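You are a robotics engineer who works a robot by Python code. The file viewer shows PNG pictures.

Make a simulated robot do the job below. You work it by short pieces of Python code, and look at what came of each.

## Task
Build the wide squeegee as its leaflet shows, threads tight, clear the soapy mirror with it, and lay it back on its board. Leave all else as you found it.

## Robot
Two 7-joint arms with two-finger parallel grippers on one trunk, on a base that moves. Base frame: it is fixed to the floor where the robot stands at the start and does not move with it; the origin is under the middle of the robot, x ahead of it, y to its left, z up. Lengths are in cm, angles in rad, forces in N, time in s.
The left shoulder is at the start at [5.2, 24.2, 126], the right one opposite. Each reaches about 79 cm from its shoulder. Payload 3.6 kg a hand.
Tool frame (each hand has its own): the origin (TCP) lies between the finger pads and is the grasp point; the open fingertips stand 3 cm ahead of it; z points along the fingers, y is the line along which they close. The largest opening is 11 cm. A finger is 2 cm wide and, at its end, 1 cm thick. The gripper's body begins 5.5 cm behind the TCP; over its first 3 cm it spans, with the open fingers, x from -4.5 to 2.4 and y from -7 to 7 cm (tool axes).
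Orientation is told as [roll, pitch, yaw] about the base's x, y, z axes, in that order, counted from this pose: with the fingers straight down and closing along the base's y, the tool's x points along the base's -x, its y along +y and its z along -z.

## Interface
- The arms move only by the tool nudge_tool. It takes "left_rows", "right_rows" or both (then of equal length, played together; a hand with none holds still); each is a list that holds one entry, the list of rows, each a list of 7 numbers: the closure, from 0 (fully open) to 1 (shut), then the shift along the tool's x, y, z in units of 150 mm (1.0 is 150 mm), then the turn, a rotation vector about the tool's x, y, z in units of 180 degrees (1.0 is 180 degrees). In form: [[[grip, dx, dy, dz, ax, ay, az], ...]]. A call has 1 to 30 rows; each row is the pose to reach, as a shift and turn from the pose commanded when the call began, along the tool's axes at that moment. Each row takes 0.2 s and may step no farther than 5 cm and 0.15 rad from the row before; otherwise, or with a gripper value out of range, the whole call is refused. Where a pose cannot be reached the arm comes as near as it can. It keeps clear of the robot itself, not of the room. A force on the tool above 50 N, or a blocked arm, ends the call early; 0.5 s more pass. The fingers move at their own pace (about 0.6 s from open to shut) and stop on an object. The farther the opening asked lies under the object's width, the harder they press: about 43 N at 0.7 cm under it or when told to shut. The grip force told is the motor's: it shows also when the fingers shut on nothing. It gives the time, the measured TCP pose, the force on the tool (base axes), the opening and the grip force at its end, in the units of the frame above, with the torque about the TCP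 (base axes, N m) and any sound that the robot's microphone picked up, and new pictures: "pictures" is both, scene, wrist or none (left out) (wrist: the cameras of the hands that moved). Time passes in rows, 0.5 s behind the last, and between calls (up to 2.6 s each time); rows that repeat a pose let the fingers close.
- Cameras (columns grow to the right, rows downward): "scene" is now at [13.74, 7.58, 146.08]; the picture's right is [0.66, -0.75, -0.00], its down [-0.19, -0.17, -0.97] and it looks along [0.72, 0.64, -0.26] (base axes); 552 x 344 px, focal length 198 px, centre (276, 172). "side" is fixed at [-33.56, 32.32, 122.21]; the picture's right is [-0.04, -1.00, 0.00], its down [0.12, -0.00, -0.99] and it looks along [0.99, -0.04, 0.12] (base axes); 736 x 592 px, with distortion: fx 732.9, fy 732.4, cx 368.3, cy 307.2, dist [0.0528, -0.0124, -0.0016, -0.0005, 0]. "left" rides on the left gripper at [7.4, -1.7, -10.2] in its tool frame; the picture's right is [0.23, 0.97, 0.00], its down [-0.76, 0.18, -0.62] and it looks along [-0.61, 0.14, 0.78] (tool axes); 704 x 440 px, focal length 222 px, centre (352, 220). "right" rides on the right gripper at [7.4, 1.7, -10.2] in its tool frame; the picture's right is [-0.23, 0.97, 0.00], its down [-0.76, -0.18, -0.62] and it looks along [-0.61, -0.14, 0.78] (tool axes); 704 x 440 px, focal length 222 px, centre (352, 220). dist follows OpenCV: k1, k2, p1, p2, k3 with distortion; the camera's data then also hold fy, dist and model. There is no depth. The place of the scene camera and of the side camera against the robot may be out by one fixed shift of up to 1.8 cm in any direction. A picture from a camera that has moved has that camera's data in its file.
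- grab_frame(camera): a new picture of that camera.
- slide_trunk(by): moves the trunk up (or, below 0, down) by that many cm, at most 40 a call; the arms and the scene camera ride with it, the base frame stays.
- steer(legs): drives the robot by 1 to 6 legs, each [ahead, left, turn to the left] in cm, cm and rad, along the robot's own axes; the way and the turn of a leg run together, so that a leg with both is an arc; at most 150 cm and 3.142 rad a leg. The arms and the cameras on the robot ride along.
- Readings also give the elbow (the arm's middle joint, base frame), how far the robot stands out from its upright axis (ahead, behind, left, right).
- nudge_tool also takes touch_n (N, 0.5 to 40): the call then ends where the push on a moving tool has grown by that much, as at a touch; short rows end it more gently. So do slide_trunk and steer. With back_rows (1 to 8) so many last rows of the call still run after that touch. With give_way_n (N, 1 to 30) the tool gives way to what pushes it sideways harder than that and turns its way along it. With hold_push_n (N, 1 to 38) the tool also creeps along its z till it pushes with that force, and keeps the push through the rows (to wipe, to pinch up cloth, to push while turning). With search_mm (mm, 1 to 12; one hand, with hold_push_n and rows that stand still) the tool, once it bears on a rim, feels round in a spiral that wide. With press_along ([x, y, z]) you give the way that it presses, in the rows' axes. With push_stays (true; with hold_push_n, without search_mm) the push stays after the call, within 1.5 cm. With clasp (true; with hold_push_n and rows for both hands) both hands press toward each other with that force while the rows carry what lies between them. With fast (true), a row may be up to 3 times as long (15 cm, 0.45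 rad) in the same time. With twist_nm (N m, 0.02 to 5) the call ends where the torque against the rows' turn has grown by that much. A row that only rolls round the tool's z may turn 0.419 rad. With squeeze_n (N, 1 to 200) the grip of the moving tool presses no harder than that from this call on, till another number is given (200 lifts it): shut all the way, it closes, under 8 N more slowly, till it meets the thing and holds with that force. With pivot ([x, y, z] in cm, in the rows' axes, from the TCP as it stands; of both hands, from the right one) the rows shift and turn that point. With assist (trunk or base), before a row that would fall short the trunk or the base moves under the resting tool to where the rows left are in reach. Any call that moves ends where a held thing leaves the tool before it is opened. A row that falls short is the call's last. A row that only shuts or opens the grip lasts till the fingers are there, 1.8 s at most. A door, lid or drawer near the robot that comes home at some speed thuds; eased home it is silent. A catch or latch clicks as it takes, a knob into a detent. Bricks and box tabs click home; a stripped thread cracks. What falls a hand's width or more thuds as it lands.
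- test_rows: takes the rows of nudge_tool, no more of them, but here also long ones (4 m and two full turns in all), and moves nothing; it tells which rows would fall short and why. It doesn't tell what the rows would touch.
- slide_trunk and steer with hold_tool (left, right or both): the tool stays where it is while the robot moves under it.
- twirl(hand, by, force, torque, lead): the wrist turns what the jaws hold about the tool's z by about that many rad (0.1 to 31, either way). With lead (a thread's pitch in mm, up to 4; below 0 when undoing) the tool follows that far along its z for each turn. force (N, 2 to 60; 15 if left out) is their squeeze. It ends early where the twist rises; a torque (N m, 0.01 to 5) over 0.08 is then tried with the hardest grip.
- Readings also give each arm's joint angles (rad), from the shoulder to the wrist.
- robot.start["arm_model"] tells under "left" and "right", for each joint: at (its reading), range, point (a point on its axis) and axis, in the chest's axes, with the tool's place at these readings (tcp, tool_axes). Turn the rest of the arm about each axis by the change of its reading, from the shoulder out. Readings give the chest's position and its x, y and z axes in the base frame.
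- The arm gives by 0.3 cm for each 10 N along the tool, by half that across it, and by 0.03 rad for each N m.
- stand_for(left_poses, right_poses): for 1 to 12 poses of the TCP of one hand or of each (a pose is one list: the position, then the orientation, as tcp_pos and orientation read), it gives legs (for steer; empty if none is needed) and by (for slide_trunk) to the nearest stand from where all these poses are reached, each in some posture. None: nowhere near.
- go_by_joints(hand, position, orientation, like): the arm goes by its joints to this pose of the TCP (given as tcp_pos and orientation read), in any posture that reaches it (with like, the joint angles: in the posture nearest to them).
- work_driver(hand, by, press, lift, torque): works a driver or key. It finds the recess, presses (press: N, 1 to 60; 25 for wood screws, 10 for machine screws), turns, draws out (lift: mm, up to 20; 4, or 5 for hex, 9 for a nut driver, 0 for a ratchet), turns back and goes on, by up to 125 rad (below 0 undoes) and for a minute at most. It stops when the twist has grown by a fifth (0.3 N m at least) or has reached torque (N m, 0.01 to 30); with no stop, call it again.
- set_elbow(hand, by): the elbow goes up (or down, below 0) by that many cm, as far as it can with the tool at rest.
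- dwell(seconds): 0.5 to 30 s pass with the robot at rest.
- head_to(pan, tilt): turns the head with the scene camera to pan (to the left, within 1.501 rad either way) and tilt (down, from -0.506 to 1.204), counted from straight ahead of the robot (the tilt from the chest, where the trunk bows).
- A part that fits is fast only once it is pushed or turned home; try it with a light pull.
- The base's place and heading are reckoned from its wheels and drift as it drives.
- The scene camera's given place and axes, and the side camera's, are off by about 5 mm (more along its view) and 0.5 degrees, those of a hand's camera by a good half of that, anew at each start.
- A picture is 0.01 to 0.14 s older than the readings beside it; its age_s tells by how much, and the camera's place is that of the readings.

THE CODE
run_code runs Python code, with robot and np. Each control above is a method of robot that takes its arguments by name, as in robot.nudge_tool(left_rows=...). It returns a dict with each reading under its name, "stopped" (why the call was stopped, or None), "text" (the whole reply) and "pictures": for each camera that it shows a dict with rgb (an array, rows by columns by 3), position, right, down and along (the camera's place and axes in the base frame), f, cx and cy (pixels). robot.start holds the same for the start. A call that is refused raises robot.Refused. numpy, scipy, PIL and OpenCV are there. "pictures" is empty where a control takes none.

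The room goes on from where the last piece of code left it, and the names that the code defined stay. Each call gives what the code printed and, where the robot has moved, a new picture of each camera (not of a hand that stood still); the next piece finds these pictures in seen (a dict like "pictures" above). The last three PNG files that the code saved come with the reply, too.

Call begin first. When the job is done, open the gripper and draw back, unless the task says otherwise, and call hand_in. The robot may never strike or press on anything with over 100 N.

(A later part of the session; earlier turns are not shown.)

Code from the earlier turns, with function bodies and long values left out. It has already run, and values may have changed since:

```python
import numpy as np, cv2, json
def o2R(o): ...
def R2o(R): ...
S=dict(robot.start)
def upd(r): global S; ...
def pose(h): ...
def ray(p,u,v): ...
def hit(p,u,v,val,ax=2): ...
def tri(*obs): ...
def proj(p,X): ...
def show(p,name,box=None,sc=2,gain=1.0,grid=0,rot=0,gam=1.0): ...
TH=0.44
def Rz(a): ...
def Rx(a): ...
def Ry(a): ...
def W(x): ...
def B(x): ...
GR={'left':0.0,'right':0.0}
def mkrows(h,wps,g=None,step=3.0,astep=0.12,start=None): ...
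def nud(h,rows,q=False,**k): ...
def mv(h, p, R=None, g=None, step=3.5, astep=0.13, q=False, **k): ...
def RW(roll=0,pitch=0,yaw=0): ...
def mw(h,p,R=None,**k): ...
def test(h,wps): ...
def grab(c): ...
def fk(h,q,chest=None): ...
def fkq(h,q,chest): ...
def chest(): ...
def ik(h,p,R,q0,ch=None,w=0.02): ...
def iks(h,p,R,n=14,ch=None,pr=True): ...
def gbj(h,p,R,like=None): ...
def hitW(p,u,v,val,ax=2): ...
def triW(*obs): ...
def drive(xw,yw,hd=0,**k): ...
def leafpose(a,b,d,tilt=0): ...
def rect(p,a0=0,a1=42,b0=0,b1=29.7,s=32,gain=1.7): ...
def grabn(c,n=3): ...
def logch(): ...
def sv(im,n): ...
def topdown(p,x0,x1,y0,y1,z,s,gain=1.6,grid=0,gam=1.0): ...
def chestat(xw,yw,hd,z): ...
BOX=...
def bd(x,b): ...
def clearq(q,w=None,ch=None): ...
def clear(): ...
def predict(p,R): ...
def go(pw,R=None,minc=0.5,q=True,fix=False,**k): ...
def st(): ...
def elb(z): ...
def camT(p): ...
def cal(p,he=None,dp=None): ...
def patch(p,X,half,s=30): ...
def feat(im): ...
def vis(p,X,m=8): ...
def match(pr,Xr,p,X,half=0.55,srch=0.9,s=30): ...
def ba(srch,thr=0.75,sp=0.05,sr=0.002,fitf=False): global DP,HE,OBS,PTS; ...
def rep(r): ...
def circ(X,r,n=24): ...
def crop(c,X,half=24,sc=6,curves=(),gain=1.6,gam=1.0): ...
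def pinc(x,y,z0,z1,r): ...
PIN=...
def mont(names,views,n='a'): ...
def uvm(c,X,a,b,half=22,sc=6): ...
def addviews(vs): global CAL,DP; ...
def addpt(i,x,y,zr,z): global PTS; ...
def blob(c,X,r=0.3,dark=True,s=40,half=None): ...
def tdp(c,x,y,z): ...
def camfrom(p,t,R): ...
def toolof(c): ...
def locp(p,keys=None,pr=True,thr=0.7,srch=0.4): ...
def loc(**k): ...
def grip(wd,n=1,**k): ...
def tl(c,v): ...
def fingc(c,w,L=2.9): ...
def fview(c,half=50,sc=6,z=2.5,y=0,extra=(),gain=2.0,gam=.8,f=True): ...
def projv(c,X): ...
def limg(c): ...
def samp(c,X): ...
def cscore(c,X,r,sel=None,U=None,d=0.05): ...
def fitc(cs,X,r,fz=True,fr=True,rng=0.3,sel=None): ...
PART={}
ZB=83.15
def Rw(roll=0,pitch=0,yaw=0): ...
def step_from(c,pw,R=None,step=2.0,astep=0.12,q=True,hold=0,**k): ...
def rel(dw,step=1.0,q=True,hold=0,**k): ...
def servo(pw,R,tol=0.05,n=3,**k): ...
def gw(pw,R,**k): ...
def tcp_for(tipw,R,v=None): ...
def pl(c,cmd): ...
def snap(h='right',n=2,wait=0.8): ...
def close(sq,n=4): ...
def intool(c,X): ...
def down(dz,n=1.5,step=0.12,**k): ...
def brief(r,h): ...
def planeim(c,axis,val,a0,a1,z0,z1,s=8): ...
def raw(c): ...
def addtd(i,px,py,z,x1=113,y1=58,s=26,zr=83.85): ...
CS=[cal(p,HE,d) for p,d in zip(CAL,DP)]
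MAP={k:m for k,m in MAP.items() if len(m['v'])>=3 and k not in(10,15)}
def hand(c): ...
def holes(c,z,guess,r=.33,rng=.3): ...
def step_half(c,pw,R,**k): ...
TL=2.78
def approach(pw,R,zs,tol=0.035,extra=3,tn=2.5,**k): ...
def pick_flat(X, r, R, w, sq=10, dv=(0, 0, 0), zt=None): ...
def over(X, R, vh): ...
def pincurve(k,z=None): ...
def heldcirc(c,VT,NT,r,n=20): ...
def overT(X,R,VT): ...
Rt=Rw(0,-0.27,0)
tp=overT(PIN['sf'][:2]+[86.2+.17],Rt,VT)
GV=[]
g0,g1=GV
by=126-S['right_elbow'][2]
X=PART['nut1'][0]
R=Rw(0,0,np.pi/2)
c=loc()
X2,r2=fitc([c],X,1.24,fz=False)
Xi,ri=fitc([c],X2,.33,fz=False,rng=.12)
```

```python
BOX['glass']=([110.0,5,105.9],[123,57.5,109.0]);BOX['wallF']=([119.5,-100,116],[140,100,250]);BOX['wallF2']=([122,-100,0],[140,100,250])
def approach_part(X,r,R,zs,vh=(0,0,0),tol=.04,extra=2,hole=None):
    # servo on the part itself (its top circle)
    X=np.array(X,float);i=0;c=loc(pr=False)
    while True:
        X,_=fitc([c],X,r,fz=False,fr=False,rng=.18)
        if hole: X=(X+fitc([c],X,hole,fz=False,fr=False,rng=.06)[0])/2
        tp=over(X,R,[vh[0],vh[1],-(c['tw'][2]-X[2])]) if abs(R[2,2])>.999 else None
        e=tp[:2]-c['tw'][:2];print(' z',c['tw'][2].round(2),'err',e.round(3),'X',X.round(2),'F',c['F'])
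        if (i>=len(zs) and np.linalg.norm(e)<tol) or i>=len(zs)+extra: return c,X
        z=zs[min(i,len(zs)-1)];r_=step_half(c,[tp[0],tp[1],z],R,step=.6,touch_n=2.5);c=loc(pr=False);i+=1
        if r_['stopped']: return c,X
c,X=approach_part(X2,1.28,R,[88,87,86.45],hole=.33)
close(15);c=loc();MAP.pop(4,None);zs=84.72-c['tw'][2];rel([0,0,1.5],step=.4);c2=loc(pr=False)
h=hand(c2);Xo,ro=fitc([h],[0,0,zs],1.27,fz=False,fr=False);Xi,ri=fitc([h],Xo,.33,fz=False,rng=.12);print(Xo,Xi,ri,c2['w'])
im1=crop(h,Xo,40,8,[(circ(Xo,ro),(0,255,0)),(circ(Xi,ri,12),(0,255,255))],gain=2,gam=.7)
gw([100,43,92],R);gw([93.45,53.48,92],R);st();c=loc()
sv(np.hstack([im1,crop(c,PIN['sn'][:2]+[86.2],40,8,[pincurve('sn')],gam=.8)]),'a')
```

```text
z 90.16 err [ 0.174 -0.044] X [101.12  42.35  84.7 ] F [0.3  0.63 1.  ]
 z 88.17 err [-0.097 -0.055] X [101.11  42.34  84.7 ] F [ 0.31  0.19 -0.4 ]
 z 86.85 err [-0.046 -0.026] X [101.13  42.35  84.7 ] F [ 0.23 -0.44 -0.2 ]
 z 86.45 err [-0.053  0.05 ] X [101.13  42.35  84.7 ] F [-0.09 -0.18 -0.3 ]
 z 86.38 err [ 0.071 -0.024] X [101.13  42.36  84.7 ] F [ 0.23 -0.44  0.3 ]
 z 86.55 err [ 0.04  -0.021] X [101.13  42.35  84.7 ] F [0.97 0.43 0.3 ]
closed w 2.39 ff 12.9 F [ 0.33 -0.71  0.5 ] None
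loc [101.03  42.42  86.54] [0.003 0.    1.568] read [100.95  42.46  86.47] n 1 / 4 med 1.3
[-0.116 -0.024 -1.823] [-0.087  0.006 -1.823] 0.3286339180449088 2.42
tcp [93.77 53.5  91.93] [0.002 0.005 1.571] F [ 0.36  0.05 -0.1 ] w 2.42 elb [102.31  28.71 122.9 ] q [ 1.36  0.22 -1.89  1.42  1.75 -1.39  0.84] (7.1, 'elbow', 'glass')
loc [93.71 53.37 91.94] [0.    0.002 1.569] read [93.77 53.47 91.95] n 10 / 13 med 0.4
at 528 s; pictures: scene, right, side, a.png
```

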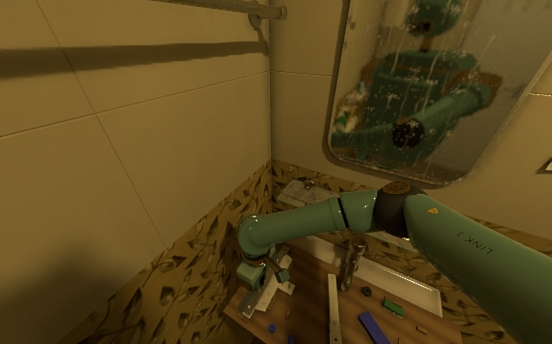

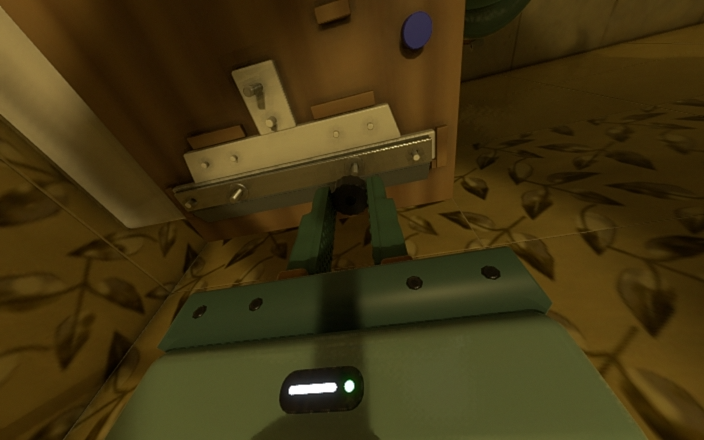

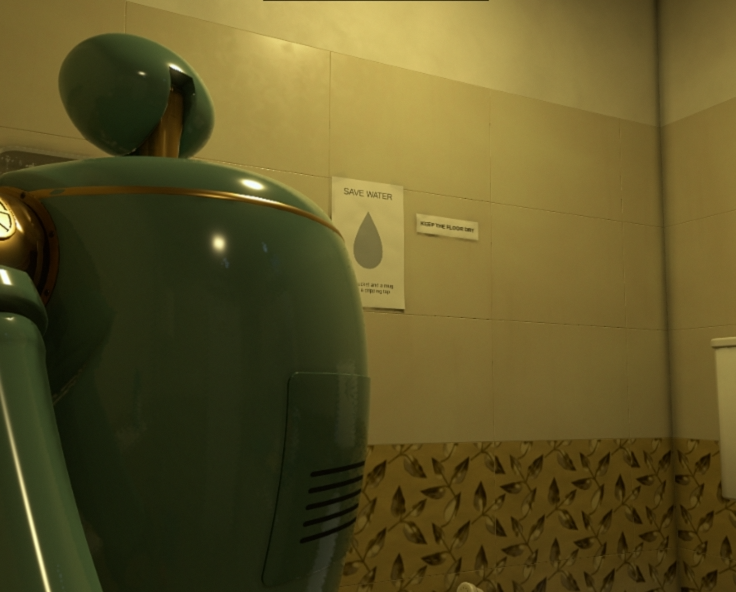

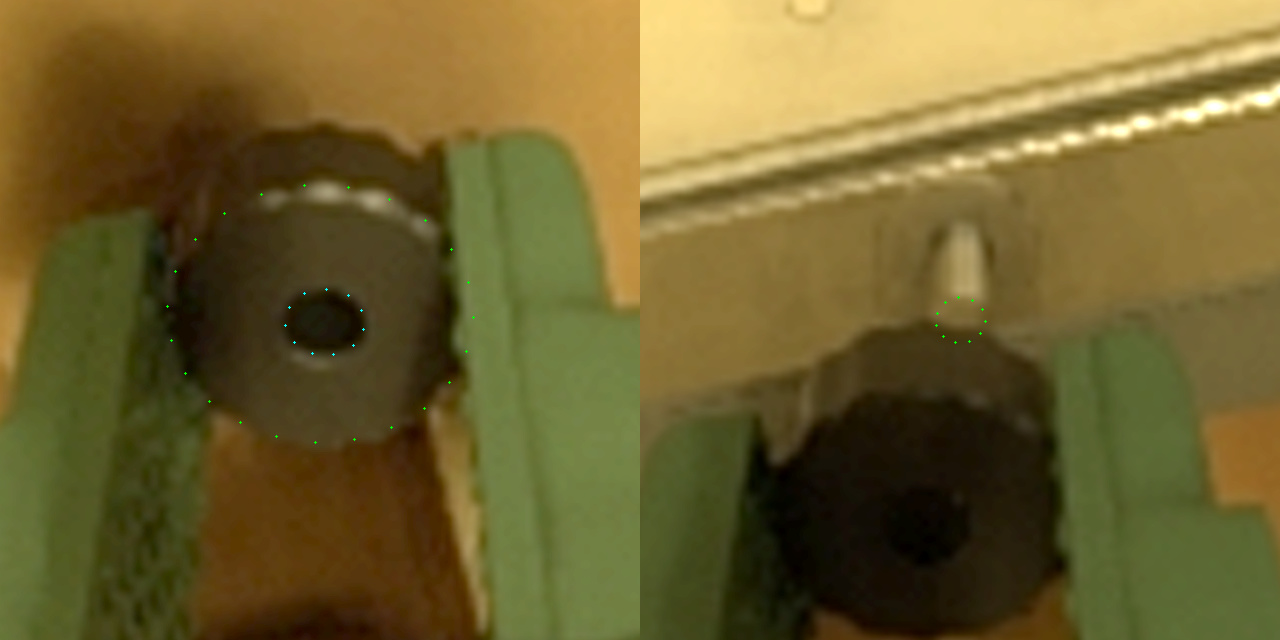

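```python
VH=np.array([-0.085,0,-3.37]);tp=over(PIN['sn'][:2]+[86.2],R,VH);print(tp)
c=approach(tp[:2],R,[tp[2]+1.2,tp[2]+.6,tp[2]+.25],tol=.04,extra=2)
r=step_half(c,tp-[0,0,1.4],R,step=.08,touch_n=2,q=False);c=loc();print(c['F'],c['w'])
sv(fview(c,45,8,f=False,extra=[pincurve('sn')],gain=2.5,gam=.6),'a')
```

```text
[93.45  53.565 89.57 ]
 z 90.8 err [ 0.084 -0.078] [ 0.002 -0.     0.002] n 10 F [ 0.31 -0.04 -0.1 ]
 z 90.04 err [ 0.139 -0.056] [ 0.003 -0.001  0.002] n 9 F [ 0.05 -0.36  0.5 ]
 z 89.83 err [0.052 0.028] [ 0.001 -0.     0.002] n 9 F [ 0.6  -0.61  0.4 ]
 z 89.81 err [-0.012  0.099] [ 0.002 -0.001  0.002] n 7 F [ 0.38 -0.84 -0.6 ]
 z 89.9 err [-0.093  0.028] [ 0.002 -0.001  0.002] n 10 F [-0.86  0.29  0.4 ]
right W [93.62 53.44 89.56] ori [0.002 0.002 1.569] F [ 0.18 -0.09 -0.4 ] M [ 0.04  0.04 -0.03] w 2.42 elb [101.  29. 121.] ["stopped in row 7 (right hand): the force on the tool changed by as much as was asked; the commanded pose now lies on the row's line, as far along as the tool got"]
loc [93.47 53.56 89.51] [0.002 0.001 1.567] read [93.62 53.44 89.57] n 9 / 13 med 0.5
[-0.9  0.2  0.2] 2.42
at 538 s; pictures: scene, right, side, a.png
```

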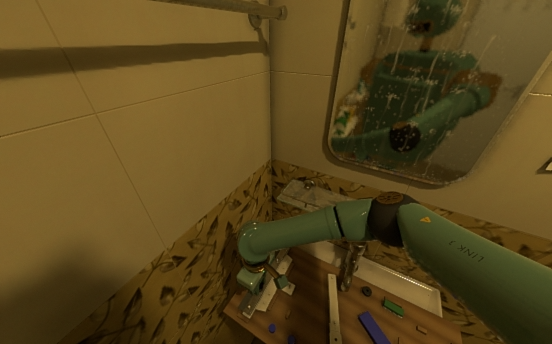

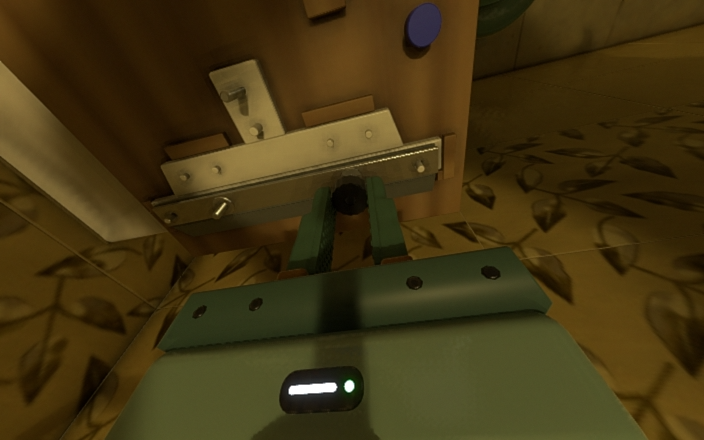

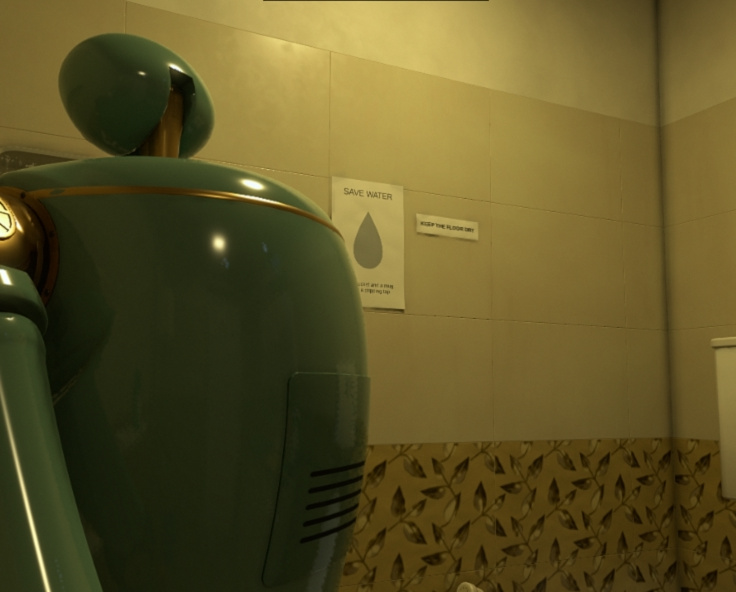

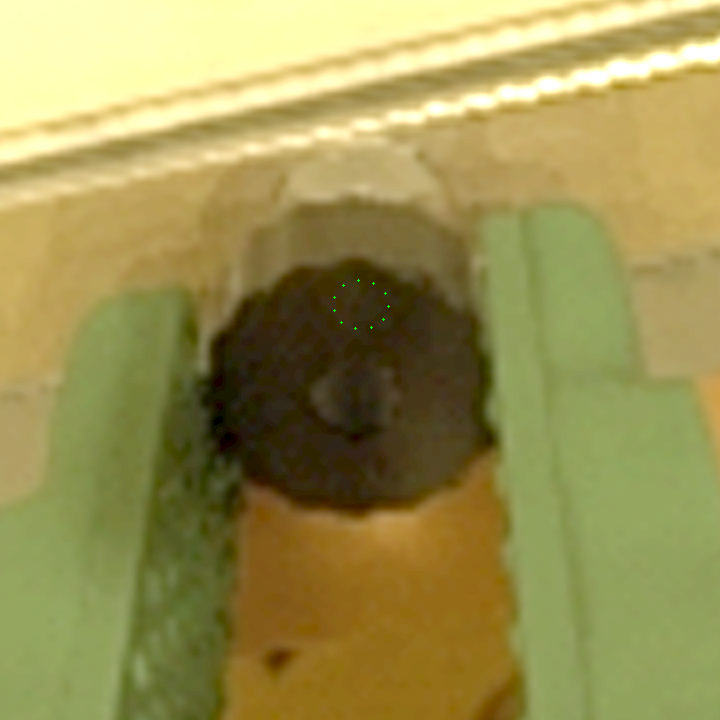

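```python
r=nud('right',[[1,0,0,0,0,0,0]]*8,hold_push_n=4);c=loc();print(c['F'],c['w'])
h=hand(c);print(fitc([h],[0,0,zs],1.27,fz=False,fr=False))
sv(fview(c,45,8,f=False,extra=[pincurve('sn')],gain=2.5,gam=.6),'a')
```

```text
right W [93.51 53.47 88.54] ori [0.002 0.002 1.569] F [-1.39  1.98  0.2 ] M [ 0.12  0.03 -0.01] w 2.42 elb [101.  29. 121.] []
loc [93.4  53.56 88.49] [0.003 0.001 1.567] read [93.51 53.47 88.54] n 9 / 13 med 0.6
[-1.71  0.59  1.4 ] 2.42
(array([-0.072, -0.034, -1.823]), np.float64(1.27))
at 541 s; pictures: scene, right, side, a.png
```

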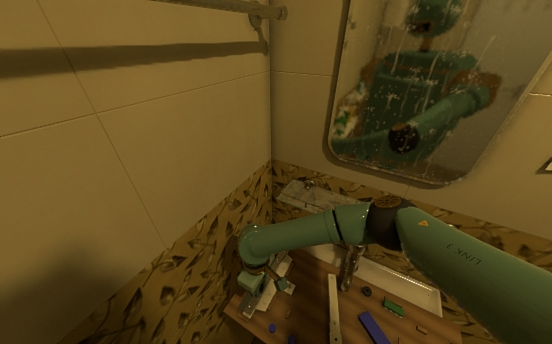

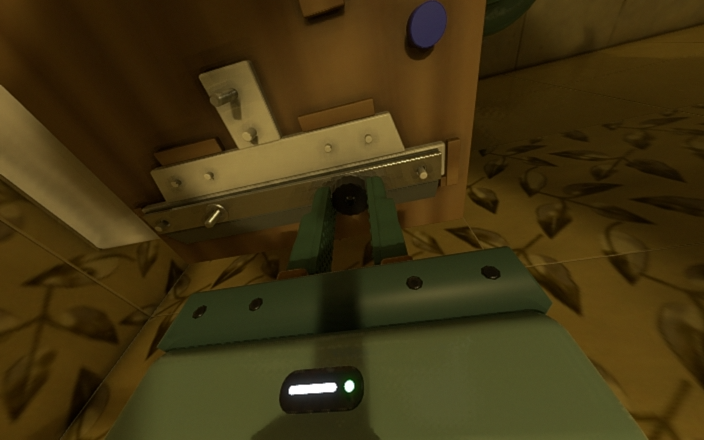

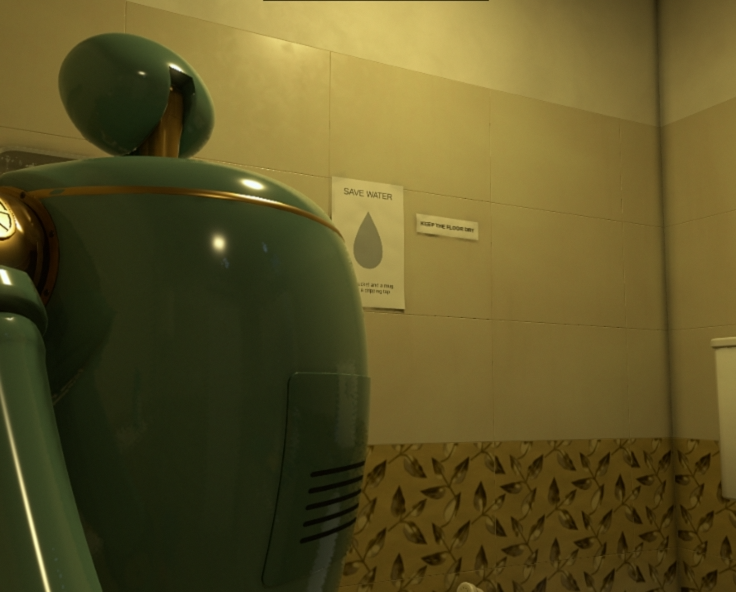

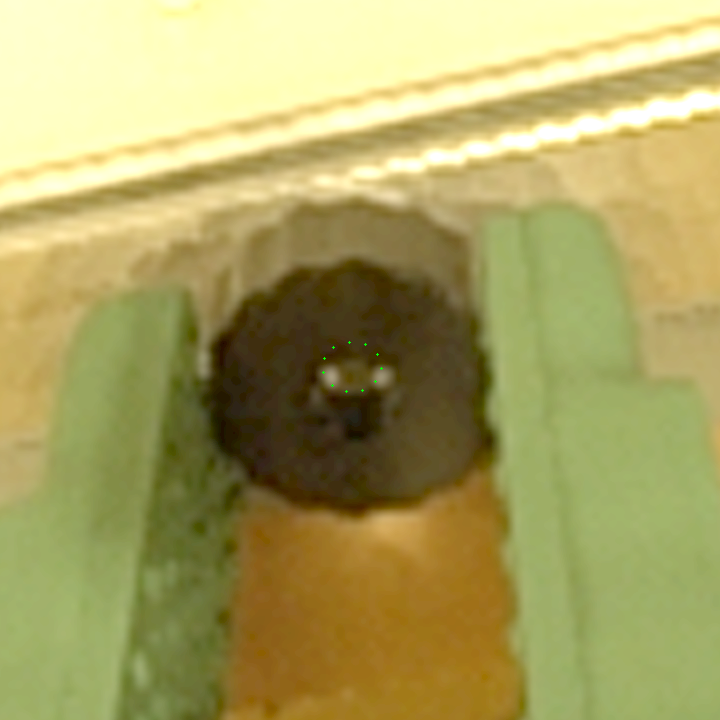

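```python
r=nud('right',[[1,0,0,0,0,0,0]]*8,hold_push_n=3);c=loc();print(c['F'],c['w']);st()
def twirl(**k):
    r=upd(robot.twirl(hand='right',**k));brief(r,'right');GR['right']=1-r['right_gripper_width']/11
    print([l for l in r['text'].split('\n') if not l.startswith(('t:','left_','right_','trunk travel','robot x','stands out','chest ','head pan'))]);return r
r=twirl(by=6.3,force=12,lead=0.9);st();c=loc()
X,_=fitc([c],PIN['sn'][:2]+[86.6],1.27,fz=True,fr=False);print(X)
sv(fview(c,45,8,f=False,extra=[pincurve('sn')],gain=2.5,gam=.6),'a')
```

```text
right W [93.51 53.47 88.54] ori [0.003 0.    1.571] F [-2.43  0.7   3.4 ] M [0.03 0.08 0.02] w 2.42 elb [101.  29. 120.] []
loc [93.41 53.55 88.49] [0.004 0.001 1.568] read [93.51 53.47 88.54] n 7 / 13 med 0.6
[-3.09  0.02  2.4 ] 2.42
tcp [93.51 53.47 88.54] [0.003 0.    1.571] F [-3.09  0.02  2.4 ] w 2.42 elb [101.24  28.91 120.48] q [ 1.28  0.18 -1.89  1.33  1.69 -1.34  0.78] (5.9, 'elbow', 'glass')
right W [93.59 53.39 88.37] ori [-0.003  0.01   1.557] F [ 1.48 -0.14 -0.2 ] M [-0.01  0.03  0.05] w 3.77 elb [100.  27. 117.] ['fingers rolled: 6.301', 'strokes: 4']
['fingers rolled: 6.301', 'strokes: 4']
tcp [93.59 53.39 88.37] [-0.003  0.01   1.557] F [ 1.48 -0.14 -0.2 ] w 3.77 elb [100.4   27.12 117.08] q [ 1.14  0.21 -1.66  1.33  1.59 -1.54  0.82] (5.1, 'elbow', 'glass')
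loc [93.4  53.49 88.39] [-0.003  0.01   1.558] read [93.58 53.4  88.37] n 8 / 13 med 0.5
[93.429 53.5   86.586]
at 571 s; pictures: scene, right, side, a.png
```

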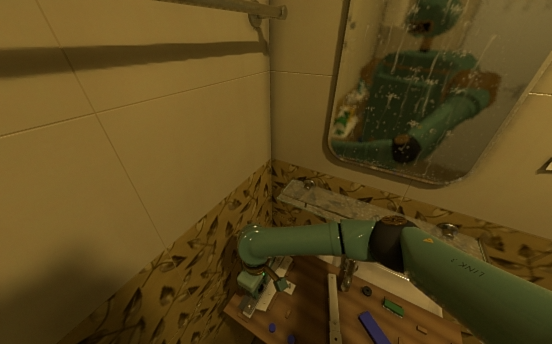

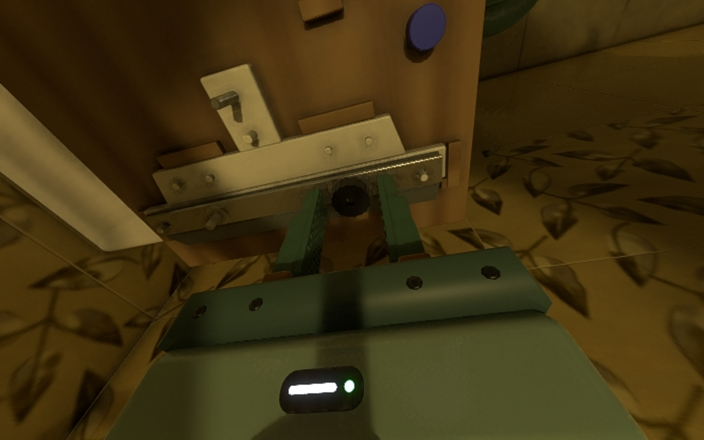

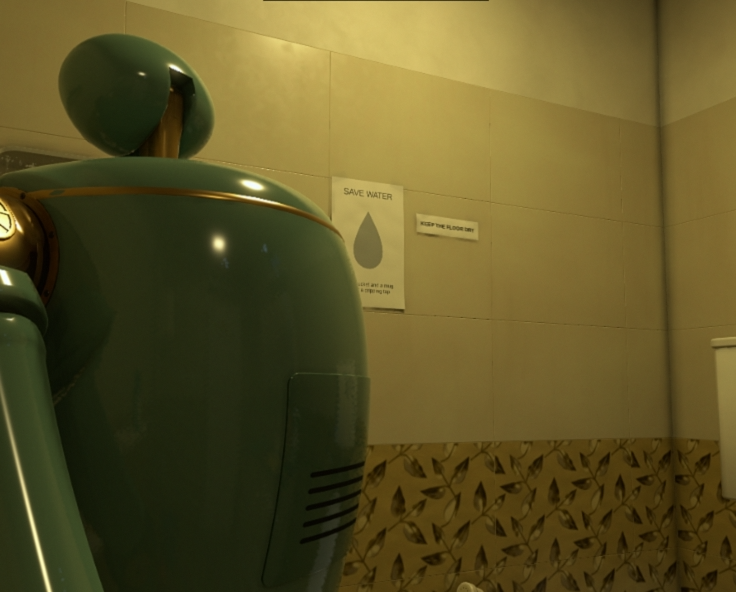

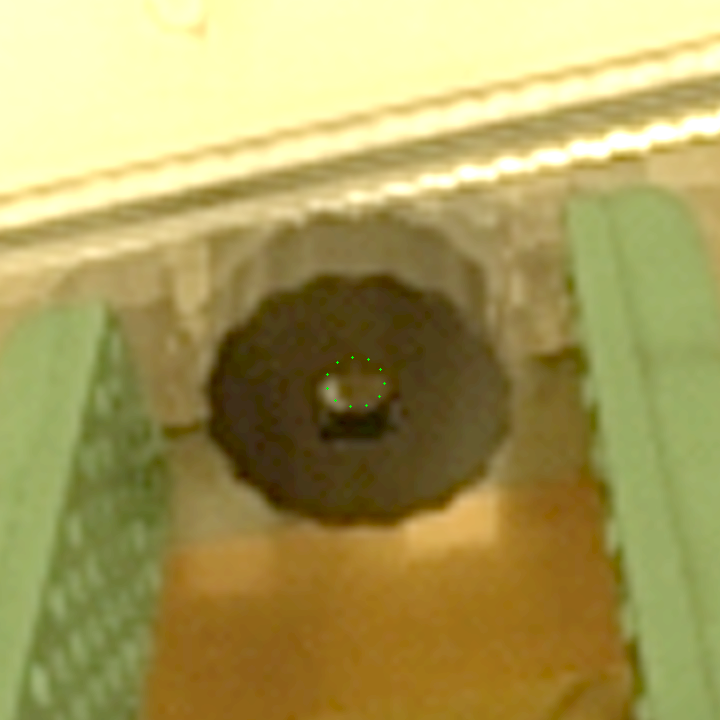

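```python
def nutz(k,z0,r=1.27,fix=True):
    c=loc();best=max((cscore(c,np.array(PIN[k][:2]+[z]),r),z) for z in np.arange(z0-.6,z0+.3,.01));print('top z',round(best[1],2));return c
c=servo(PIN['sn'][:2]+[88.39],R,tol=.05)
r=twirl(by=12.6,force=12,lead=0.9);st();c=nutz('sn',86.5)
sv(fview(c,45,8,f=False,extra=[pincurve('sn')],gain=2.5,gam=.6),'a')
```

```text
servo 1 at [93.42 53.47 88.36] [0.003 0.003 1.568] err [0.03 0.01 0.03] n 9 read [93.6  53.39 88.34]
right W [93.6  53.59 88.25] ori [ 0.    -0.005  1.52 ] F [-0.65 -0.69  0.4 ] M [ 0.02 -0.01  0.  ] w 3.58 elb [ 99.  25. 113.] ['fingers rolled: 12.601', 'strokes: 6']
['fingers rolled: 12.601', 'strokes: 6']
tcp [93.6  53.59 88.25] [ 0.    -0.005  1.52 ] F [-0.65 -0.69  0.4 ] w 3.58 elb [ 98.65  25.36 113.25] q [ 0.96  0.21 -1.41  1.33  1.46 -1.7   0.83] (5.8, 'elbow', 'glass')
loc [93.44 53.49 88.16] [ 0.    -0.005  1.525] read [93.6  53.58 88.25] n 8 / 14 med 0.6499999999999999
top z 86.45
at 619 s; pictures: scene, side, a.png
```

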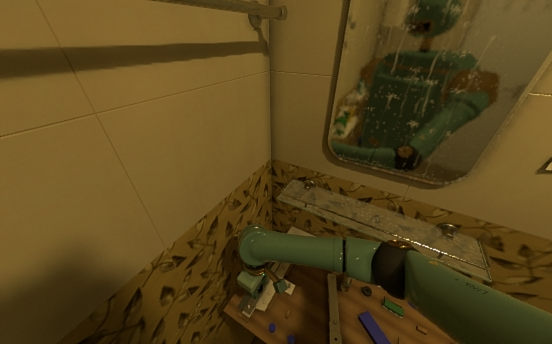

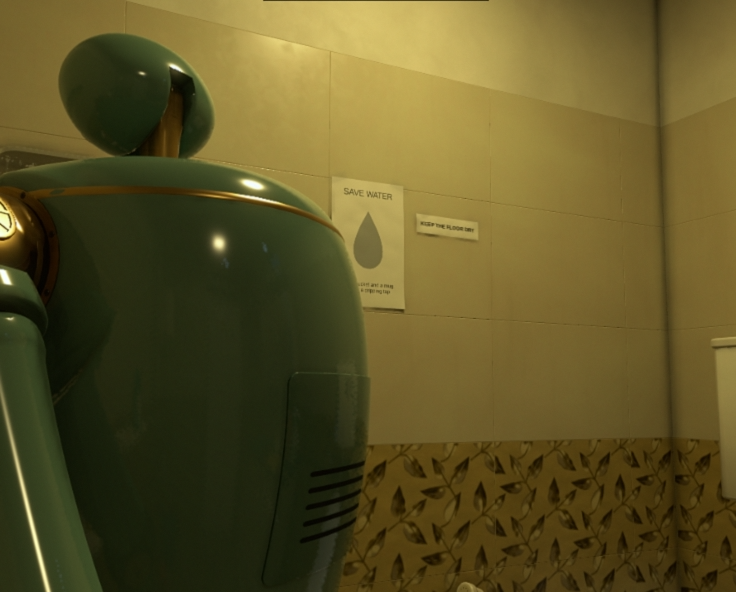

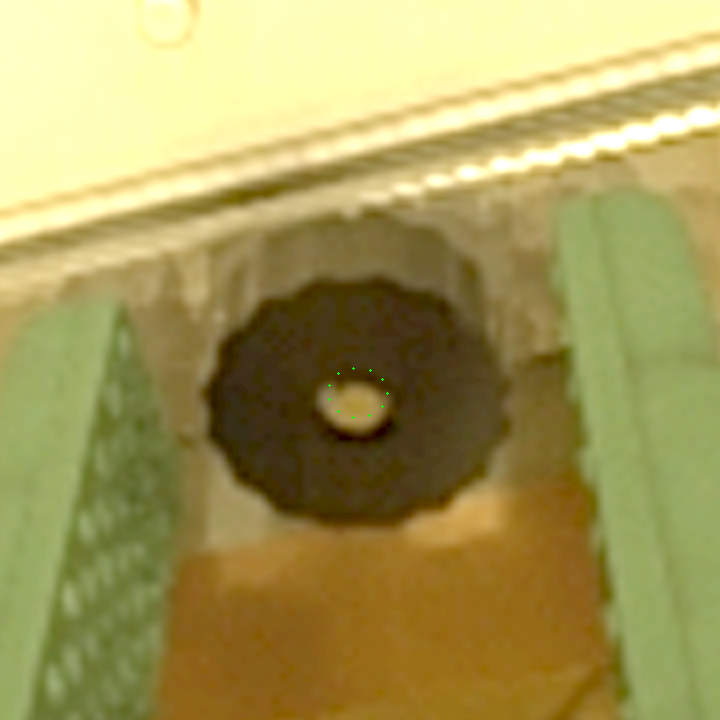

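```python
r=twirl(by=12.6,force=12,lead=0.9);st();c=nutz('sn',86.4)
sv(fview(c,45,8,f=False,extra=[pincurve('sn')],gain=2.5,gam=.6),'a')
```

```text
right W [93.58 53.64 87.88] ori [ 0.001 -0.008  1.639] F [-0.27 -0.1  -0.5 ] M [ 0.05 -0.02  0.  ] w 3.61 elb [ 98.  25. 112.] ['fingers rolled: 6.161', 'strokes: 7', 'stopped: it turns too hard, or the strokes slip, at about 0.29 N m']
['fingers rolled: 6.161', 'strokes: 7', 'stopped: it turns too hard, or the strokes slip, at about 0.29 N m']
tcp [93.58 53.64 87.88] [ 0.001 -0.008  1.639] F [-0.27 -0.1  -0.5 ] w 3.61 elb [ 97.58  25.23 111.84] q [ 0.91  0.2  -1.33  1.32  1.42 -1.75  0.7 ] (6.4, 'elbow', 'glass')
loc [93.4  53.52 87.91] [ 0.001 -0.008  1.639] read [93.58 53.64 87.88] n 9 / 14 med 0.35
top z 86.24
at 666 s; pictures: scene, right, side, a.png
```

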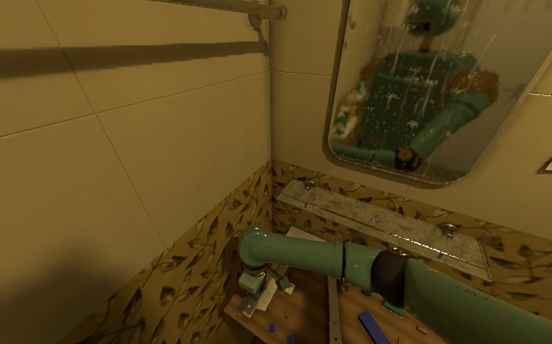

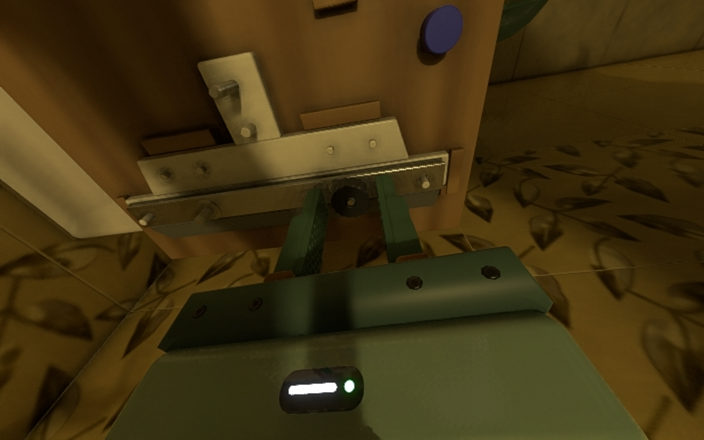

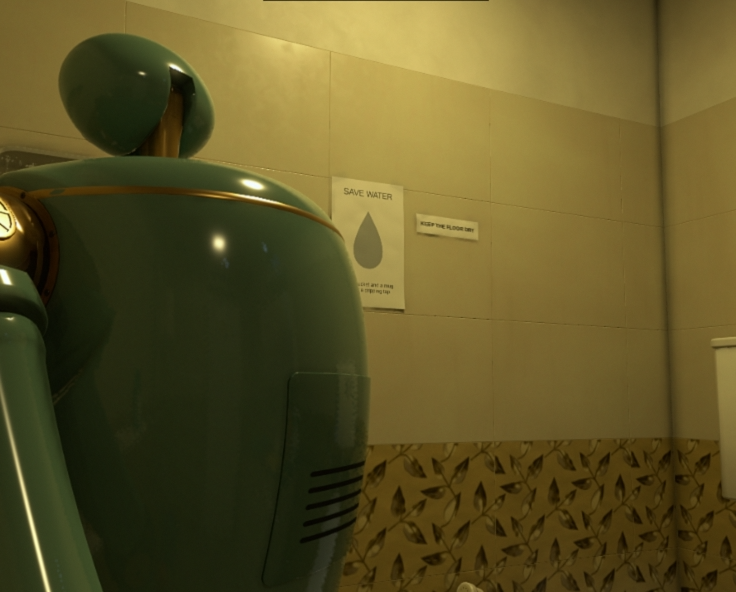

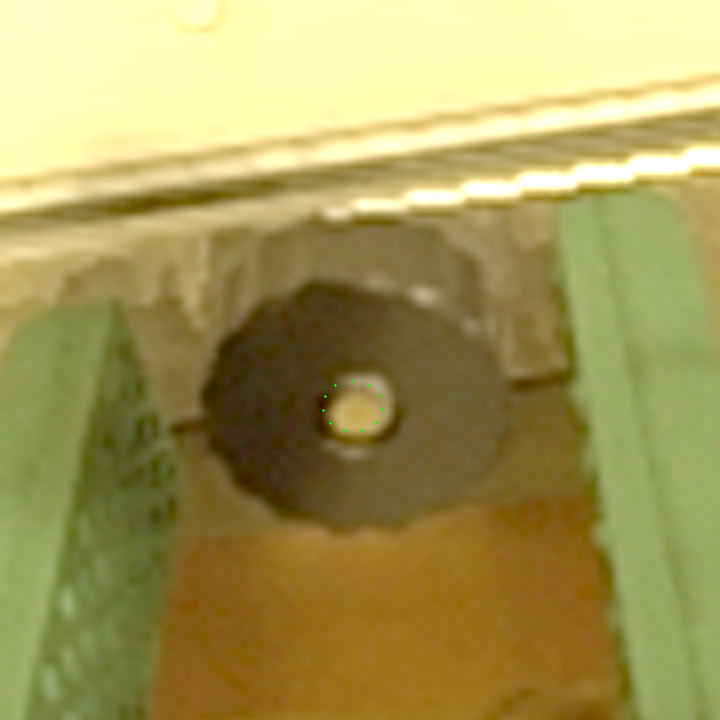

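```python
def tighten(lim=0.5,n=14,da=0.04):
    close(200,4);r=upd(robot.dwell(seconds=.6));m0=W(r['right_moment'])[2];y0=R2o(pose('right')[1])[2];out=[]
    for i in range(n):
        r=nud('right',[[1,0,0,0,0,0,da/np.pi]]*3,q=True);r=upd(robot.dwell(seconds=.5))
        m=r['right_moment'][2];out.append((round(y0-R2o(pose('right')[1])[2],3),m));
        ex=[l for l in r['text'].split('\n') if 'sound' in l or 'heard' in l]
        if ex: print(ex)
        if abs(m)>lim: break
    print('m0',m0,out,'F',W(r['right_force']));return out
c=servo(PIN['sn'][:2]+[87.95],Rw(0,0,1.6),tol=.05);im1=fview(c,35,9,f=False,gain=2.5,gam=.6)
tighten();grip(3.8,4);c=loc()
sv(np.hstack([im1,fview(c,35,9,f=False,gain=2.5,gam=.6)]),'a')
```

```text
servo 3 at [93.53 53.5  87.86] [0.004 0.006 1.605] err [-0.08 -0.02  0.09] n 9 read [93.78 53.58 87.93]
closed w 2.23 ff 42.9 F [-1.21  0.24  0.  ] None
m0 0.02 [(np.float64(0.038), 0.11), (np.float64(0.078), 0.04), (np.float64(0.119), 0.09), (np.float64(0.164), 0.07), (np.float64(0.196), 0.09), (np.float64(0.238), 0.09), (np.float64(0.279), 0.1), (np.float64(0.319), 0.11), (np.float64(0.362), 0.17), (np.float64(0.394), 0.11), (np.float64(0.434), 0.12), (np.float64(0.476), 0.16), (np.float64(0.517), 0.19), (np.float64(0.557), 0.14)] F [-2.54  1.42  0.2 ]
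loc [93.56 53.46 87.89] [0.004 0.004 1.047] read [93.73 53.7  87.93] n 8 / 11 med 0.5
at 692 s; pictures: scene, right, side, a.png
```

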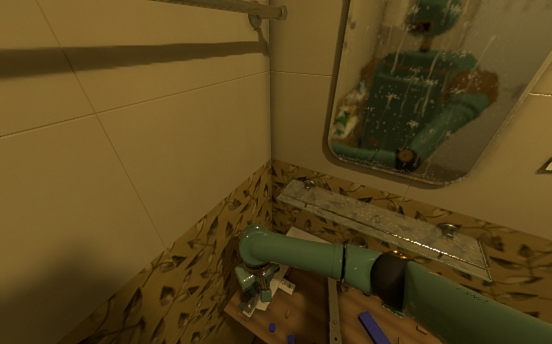

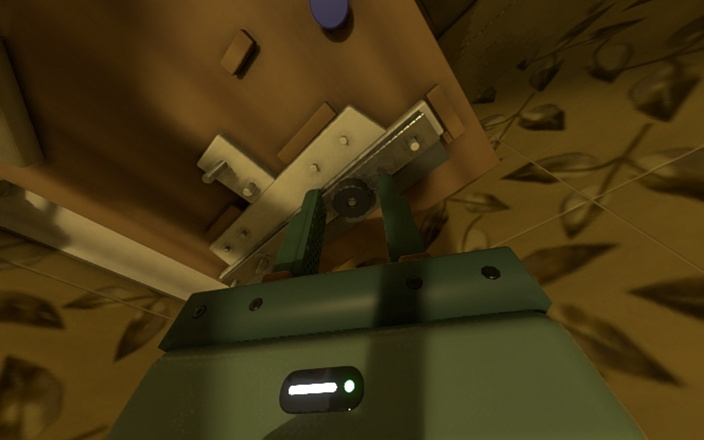

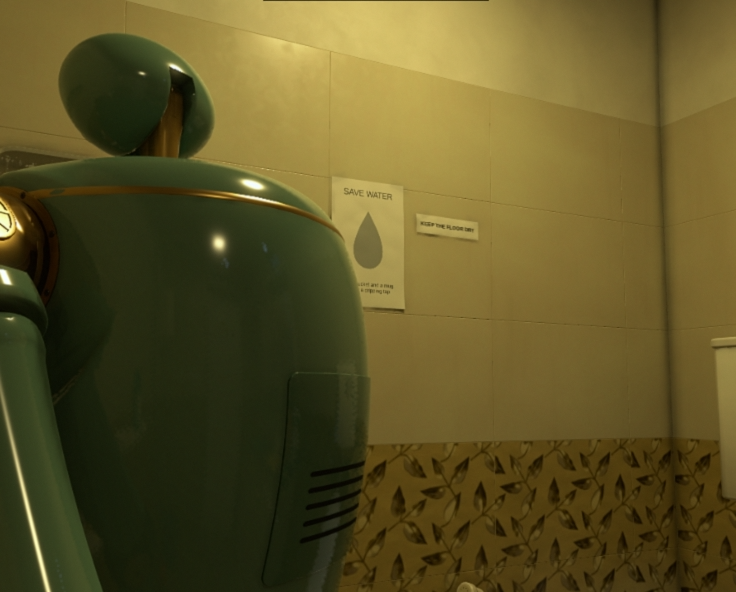

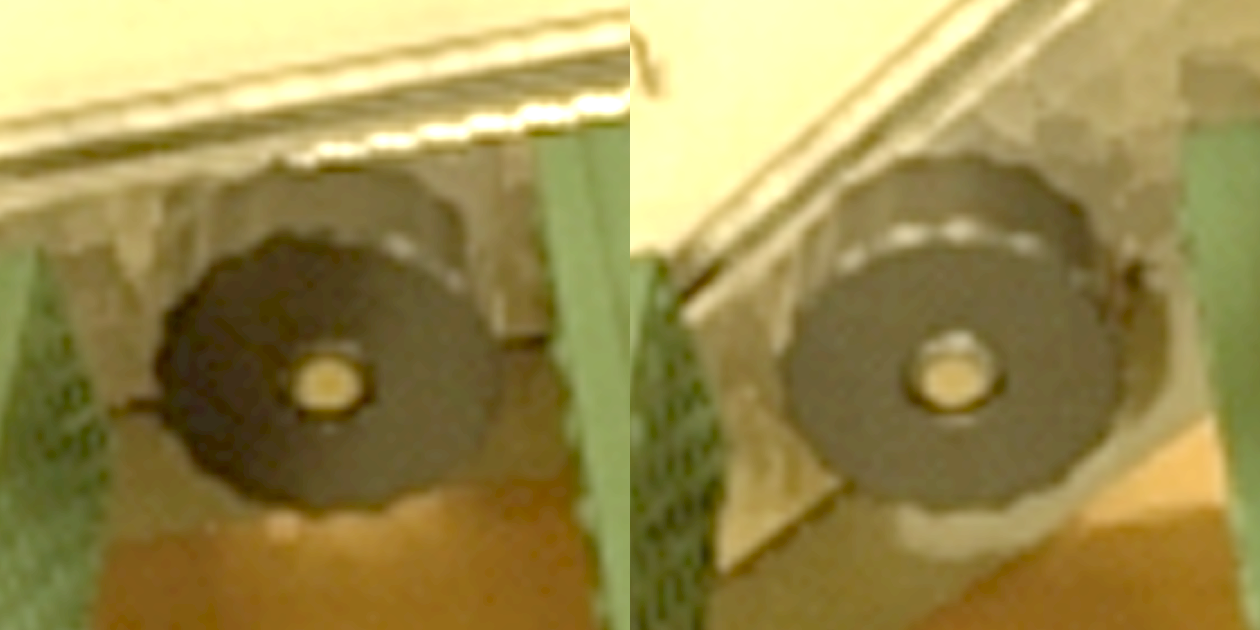

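```python
def tighten(lim=0.45,n=14,da=0.1):
    close(200,4);r=upd(robot.dwell(seconds=.6));m0=r['right_moment'][2];y0=R2o(pose('right')[1])[2];out=[]
    for i in range(n):
        r1=nud('right',[[1,0,0,0,0,0,da/np.pi]]*3,q=True);r=upd(robot.dwell(seconds=.5))
        m=(r['right_moment'][2]+r1['right_moment'][2])/2;out.append((round(float((y0-R2o(pose('right')[1])[2])%(2*np.pi)),2),round(m,2)))
        ex=[l for l in (r['text']+'\n'+r1['text']).split('\n') if not l.startswith(('t:','left','right','trunk travel','robot x','stands out','chest ','head pan'))]
        if ex: print(ex)
        if abs(m)>lim: break
    print('m0',m0,out,'F',W(r['right_force']));return out
def regrip(k,z,yaw=1.6):
    grip(3.8,4);c=loc(pr=False);step_from(c,c['tw'],Rw(0,0,yaw));c=loc(pr=False)
    X,_=fitc([c],PIN[k][:2]+[z],.18,fz=False,fr=False,rng=.18);X2,_=fitc([c],X,1.27,fz=False,fr=False,rng=.12);print('stud',X.round(2),'nut',X2.round(2),'tcp',c['tw'].round(2),'read',W(c['tcp']))
    step_half(c,[X2[0],X2[1],z+1.7],Rw(0,0,yaw),hold=2);return c
regrip('sn',86.22);tighten(0.45,14)
```

```text
stud [93.46 53.65 86.22] nut [93.48 53.56 86.22] tcp [93.47 53.49 87.96] read [93.66 53.56 87.96]
closed w 2.34 ff 43.0 F [-0.4   0.08 -0.9 ] None
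m0 0.01 [(0.1, 0.2), (0.2, 0.21), (0.3, 0.17), (0.4, 0.11), (0.5, 0.19), (0.6, 0.15), (0.7, 0.13), (0.8, 0.03), (0.9, 0.14), (1.0, 0.19), (1.1, 0.2), (1.19, 0.21), (1.3, 0.19), (1.39, 0.64)] F [-1.29  1.71  2.2 ]
at 716 s; pictures: scene, right, side
```

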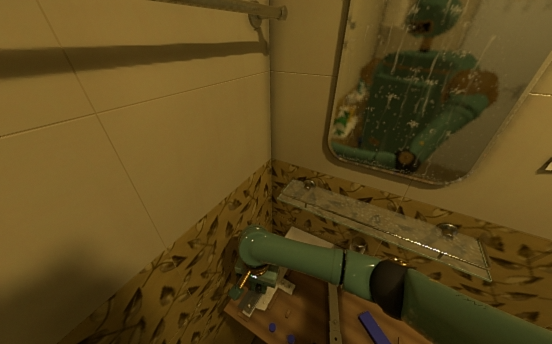

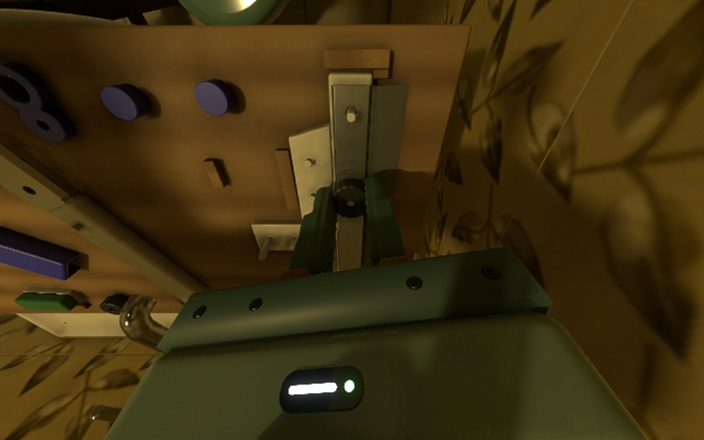

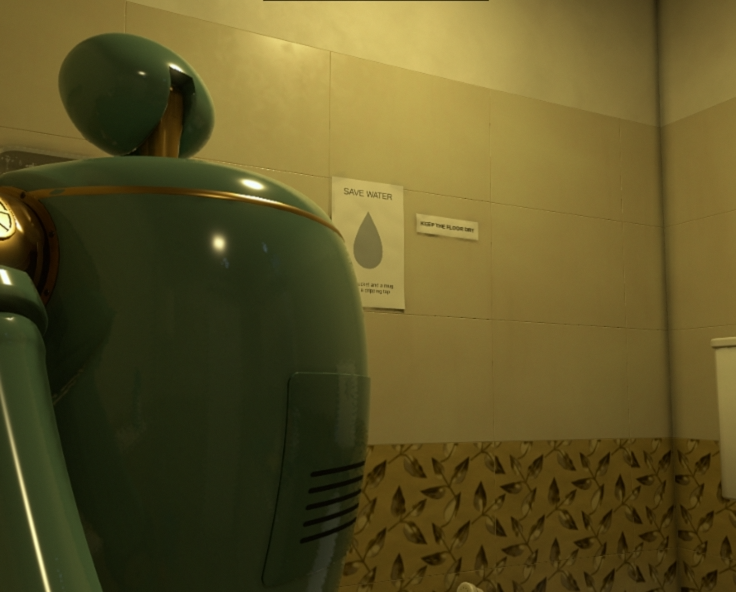

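```python
grip(3.8,4);rel([0,0,3.5]);c=loc();elb(125)
gw([96,42,93],Rw(0,-0.2,0.5));elb(128);gw([97,28,93],Rw(0,-0.45,0.5));st();
Rt=Rw(0,-0.45,0.5);gw([104,23,90.5],Rt);st();c=loc()
X,r=fitc([c,CS[10],CS[11]],[109.1,25.2,84.72],1.27,fz=False,fr=False);print(X,fitc([c],X,1.27,fz=False,fr=False))
tp=overT([X[0],X[1],83.9],Rt,[0.3,0,TL]);print(tp,predict(B(tp),Rz(TH)@Rt))
sv(crop(c,X,70,6,[(circ(X,r),(0,255,0))],gam=.7),'a')
```

```text
loc [93.6  53.51 91.34] [ 0.002 -0.001  0.201] read [93.78 53.59 91.34] n 8 / 10 med 0.3
tcp [97.14 28.26 93.22] [-0.007 -0.446  0.502] F [0.4  0.14 0.9 ] w 3.83 elb [106.52   4.38 123.24] q [ 1.25  1.   -2.14  2.38  0.76 -1.6   2.46] (5.7, 'elbow', 'glass')
tcp [104.05  22.84  90.16] [ 0.    -0.453  0.499] F [-0.04 -0.31  0.1 ] w 3.83 elb [104.74  -2.68 124.99] q [ 1.21  1.24 -2.14  2.22  0.55 -1.18  2.14] (3.9, 'fing', 'spout')
loc [104.03  22.85  90.24] [ 0.    -0.454  0.5  ] read [104.04  22.84  90.16] n 2 / 2 med 0.35
[109.163  25.242  84.72 ] (array([109.139,  25.245,  84.72 ]), np.float64(1.27))
[108.339  24.792  86.534] ((1.4, 'fing', 'spout'), np.float64(0.0027526211980141596), array([ 1.206,  1.118, -2.129,  1.978,  0.555, -1.012,  2.07 ]))
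at 725 s; pictures: scene, right, side, a.png
```

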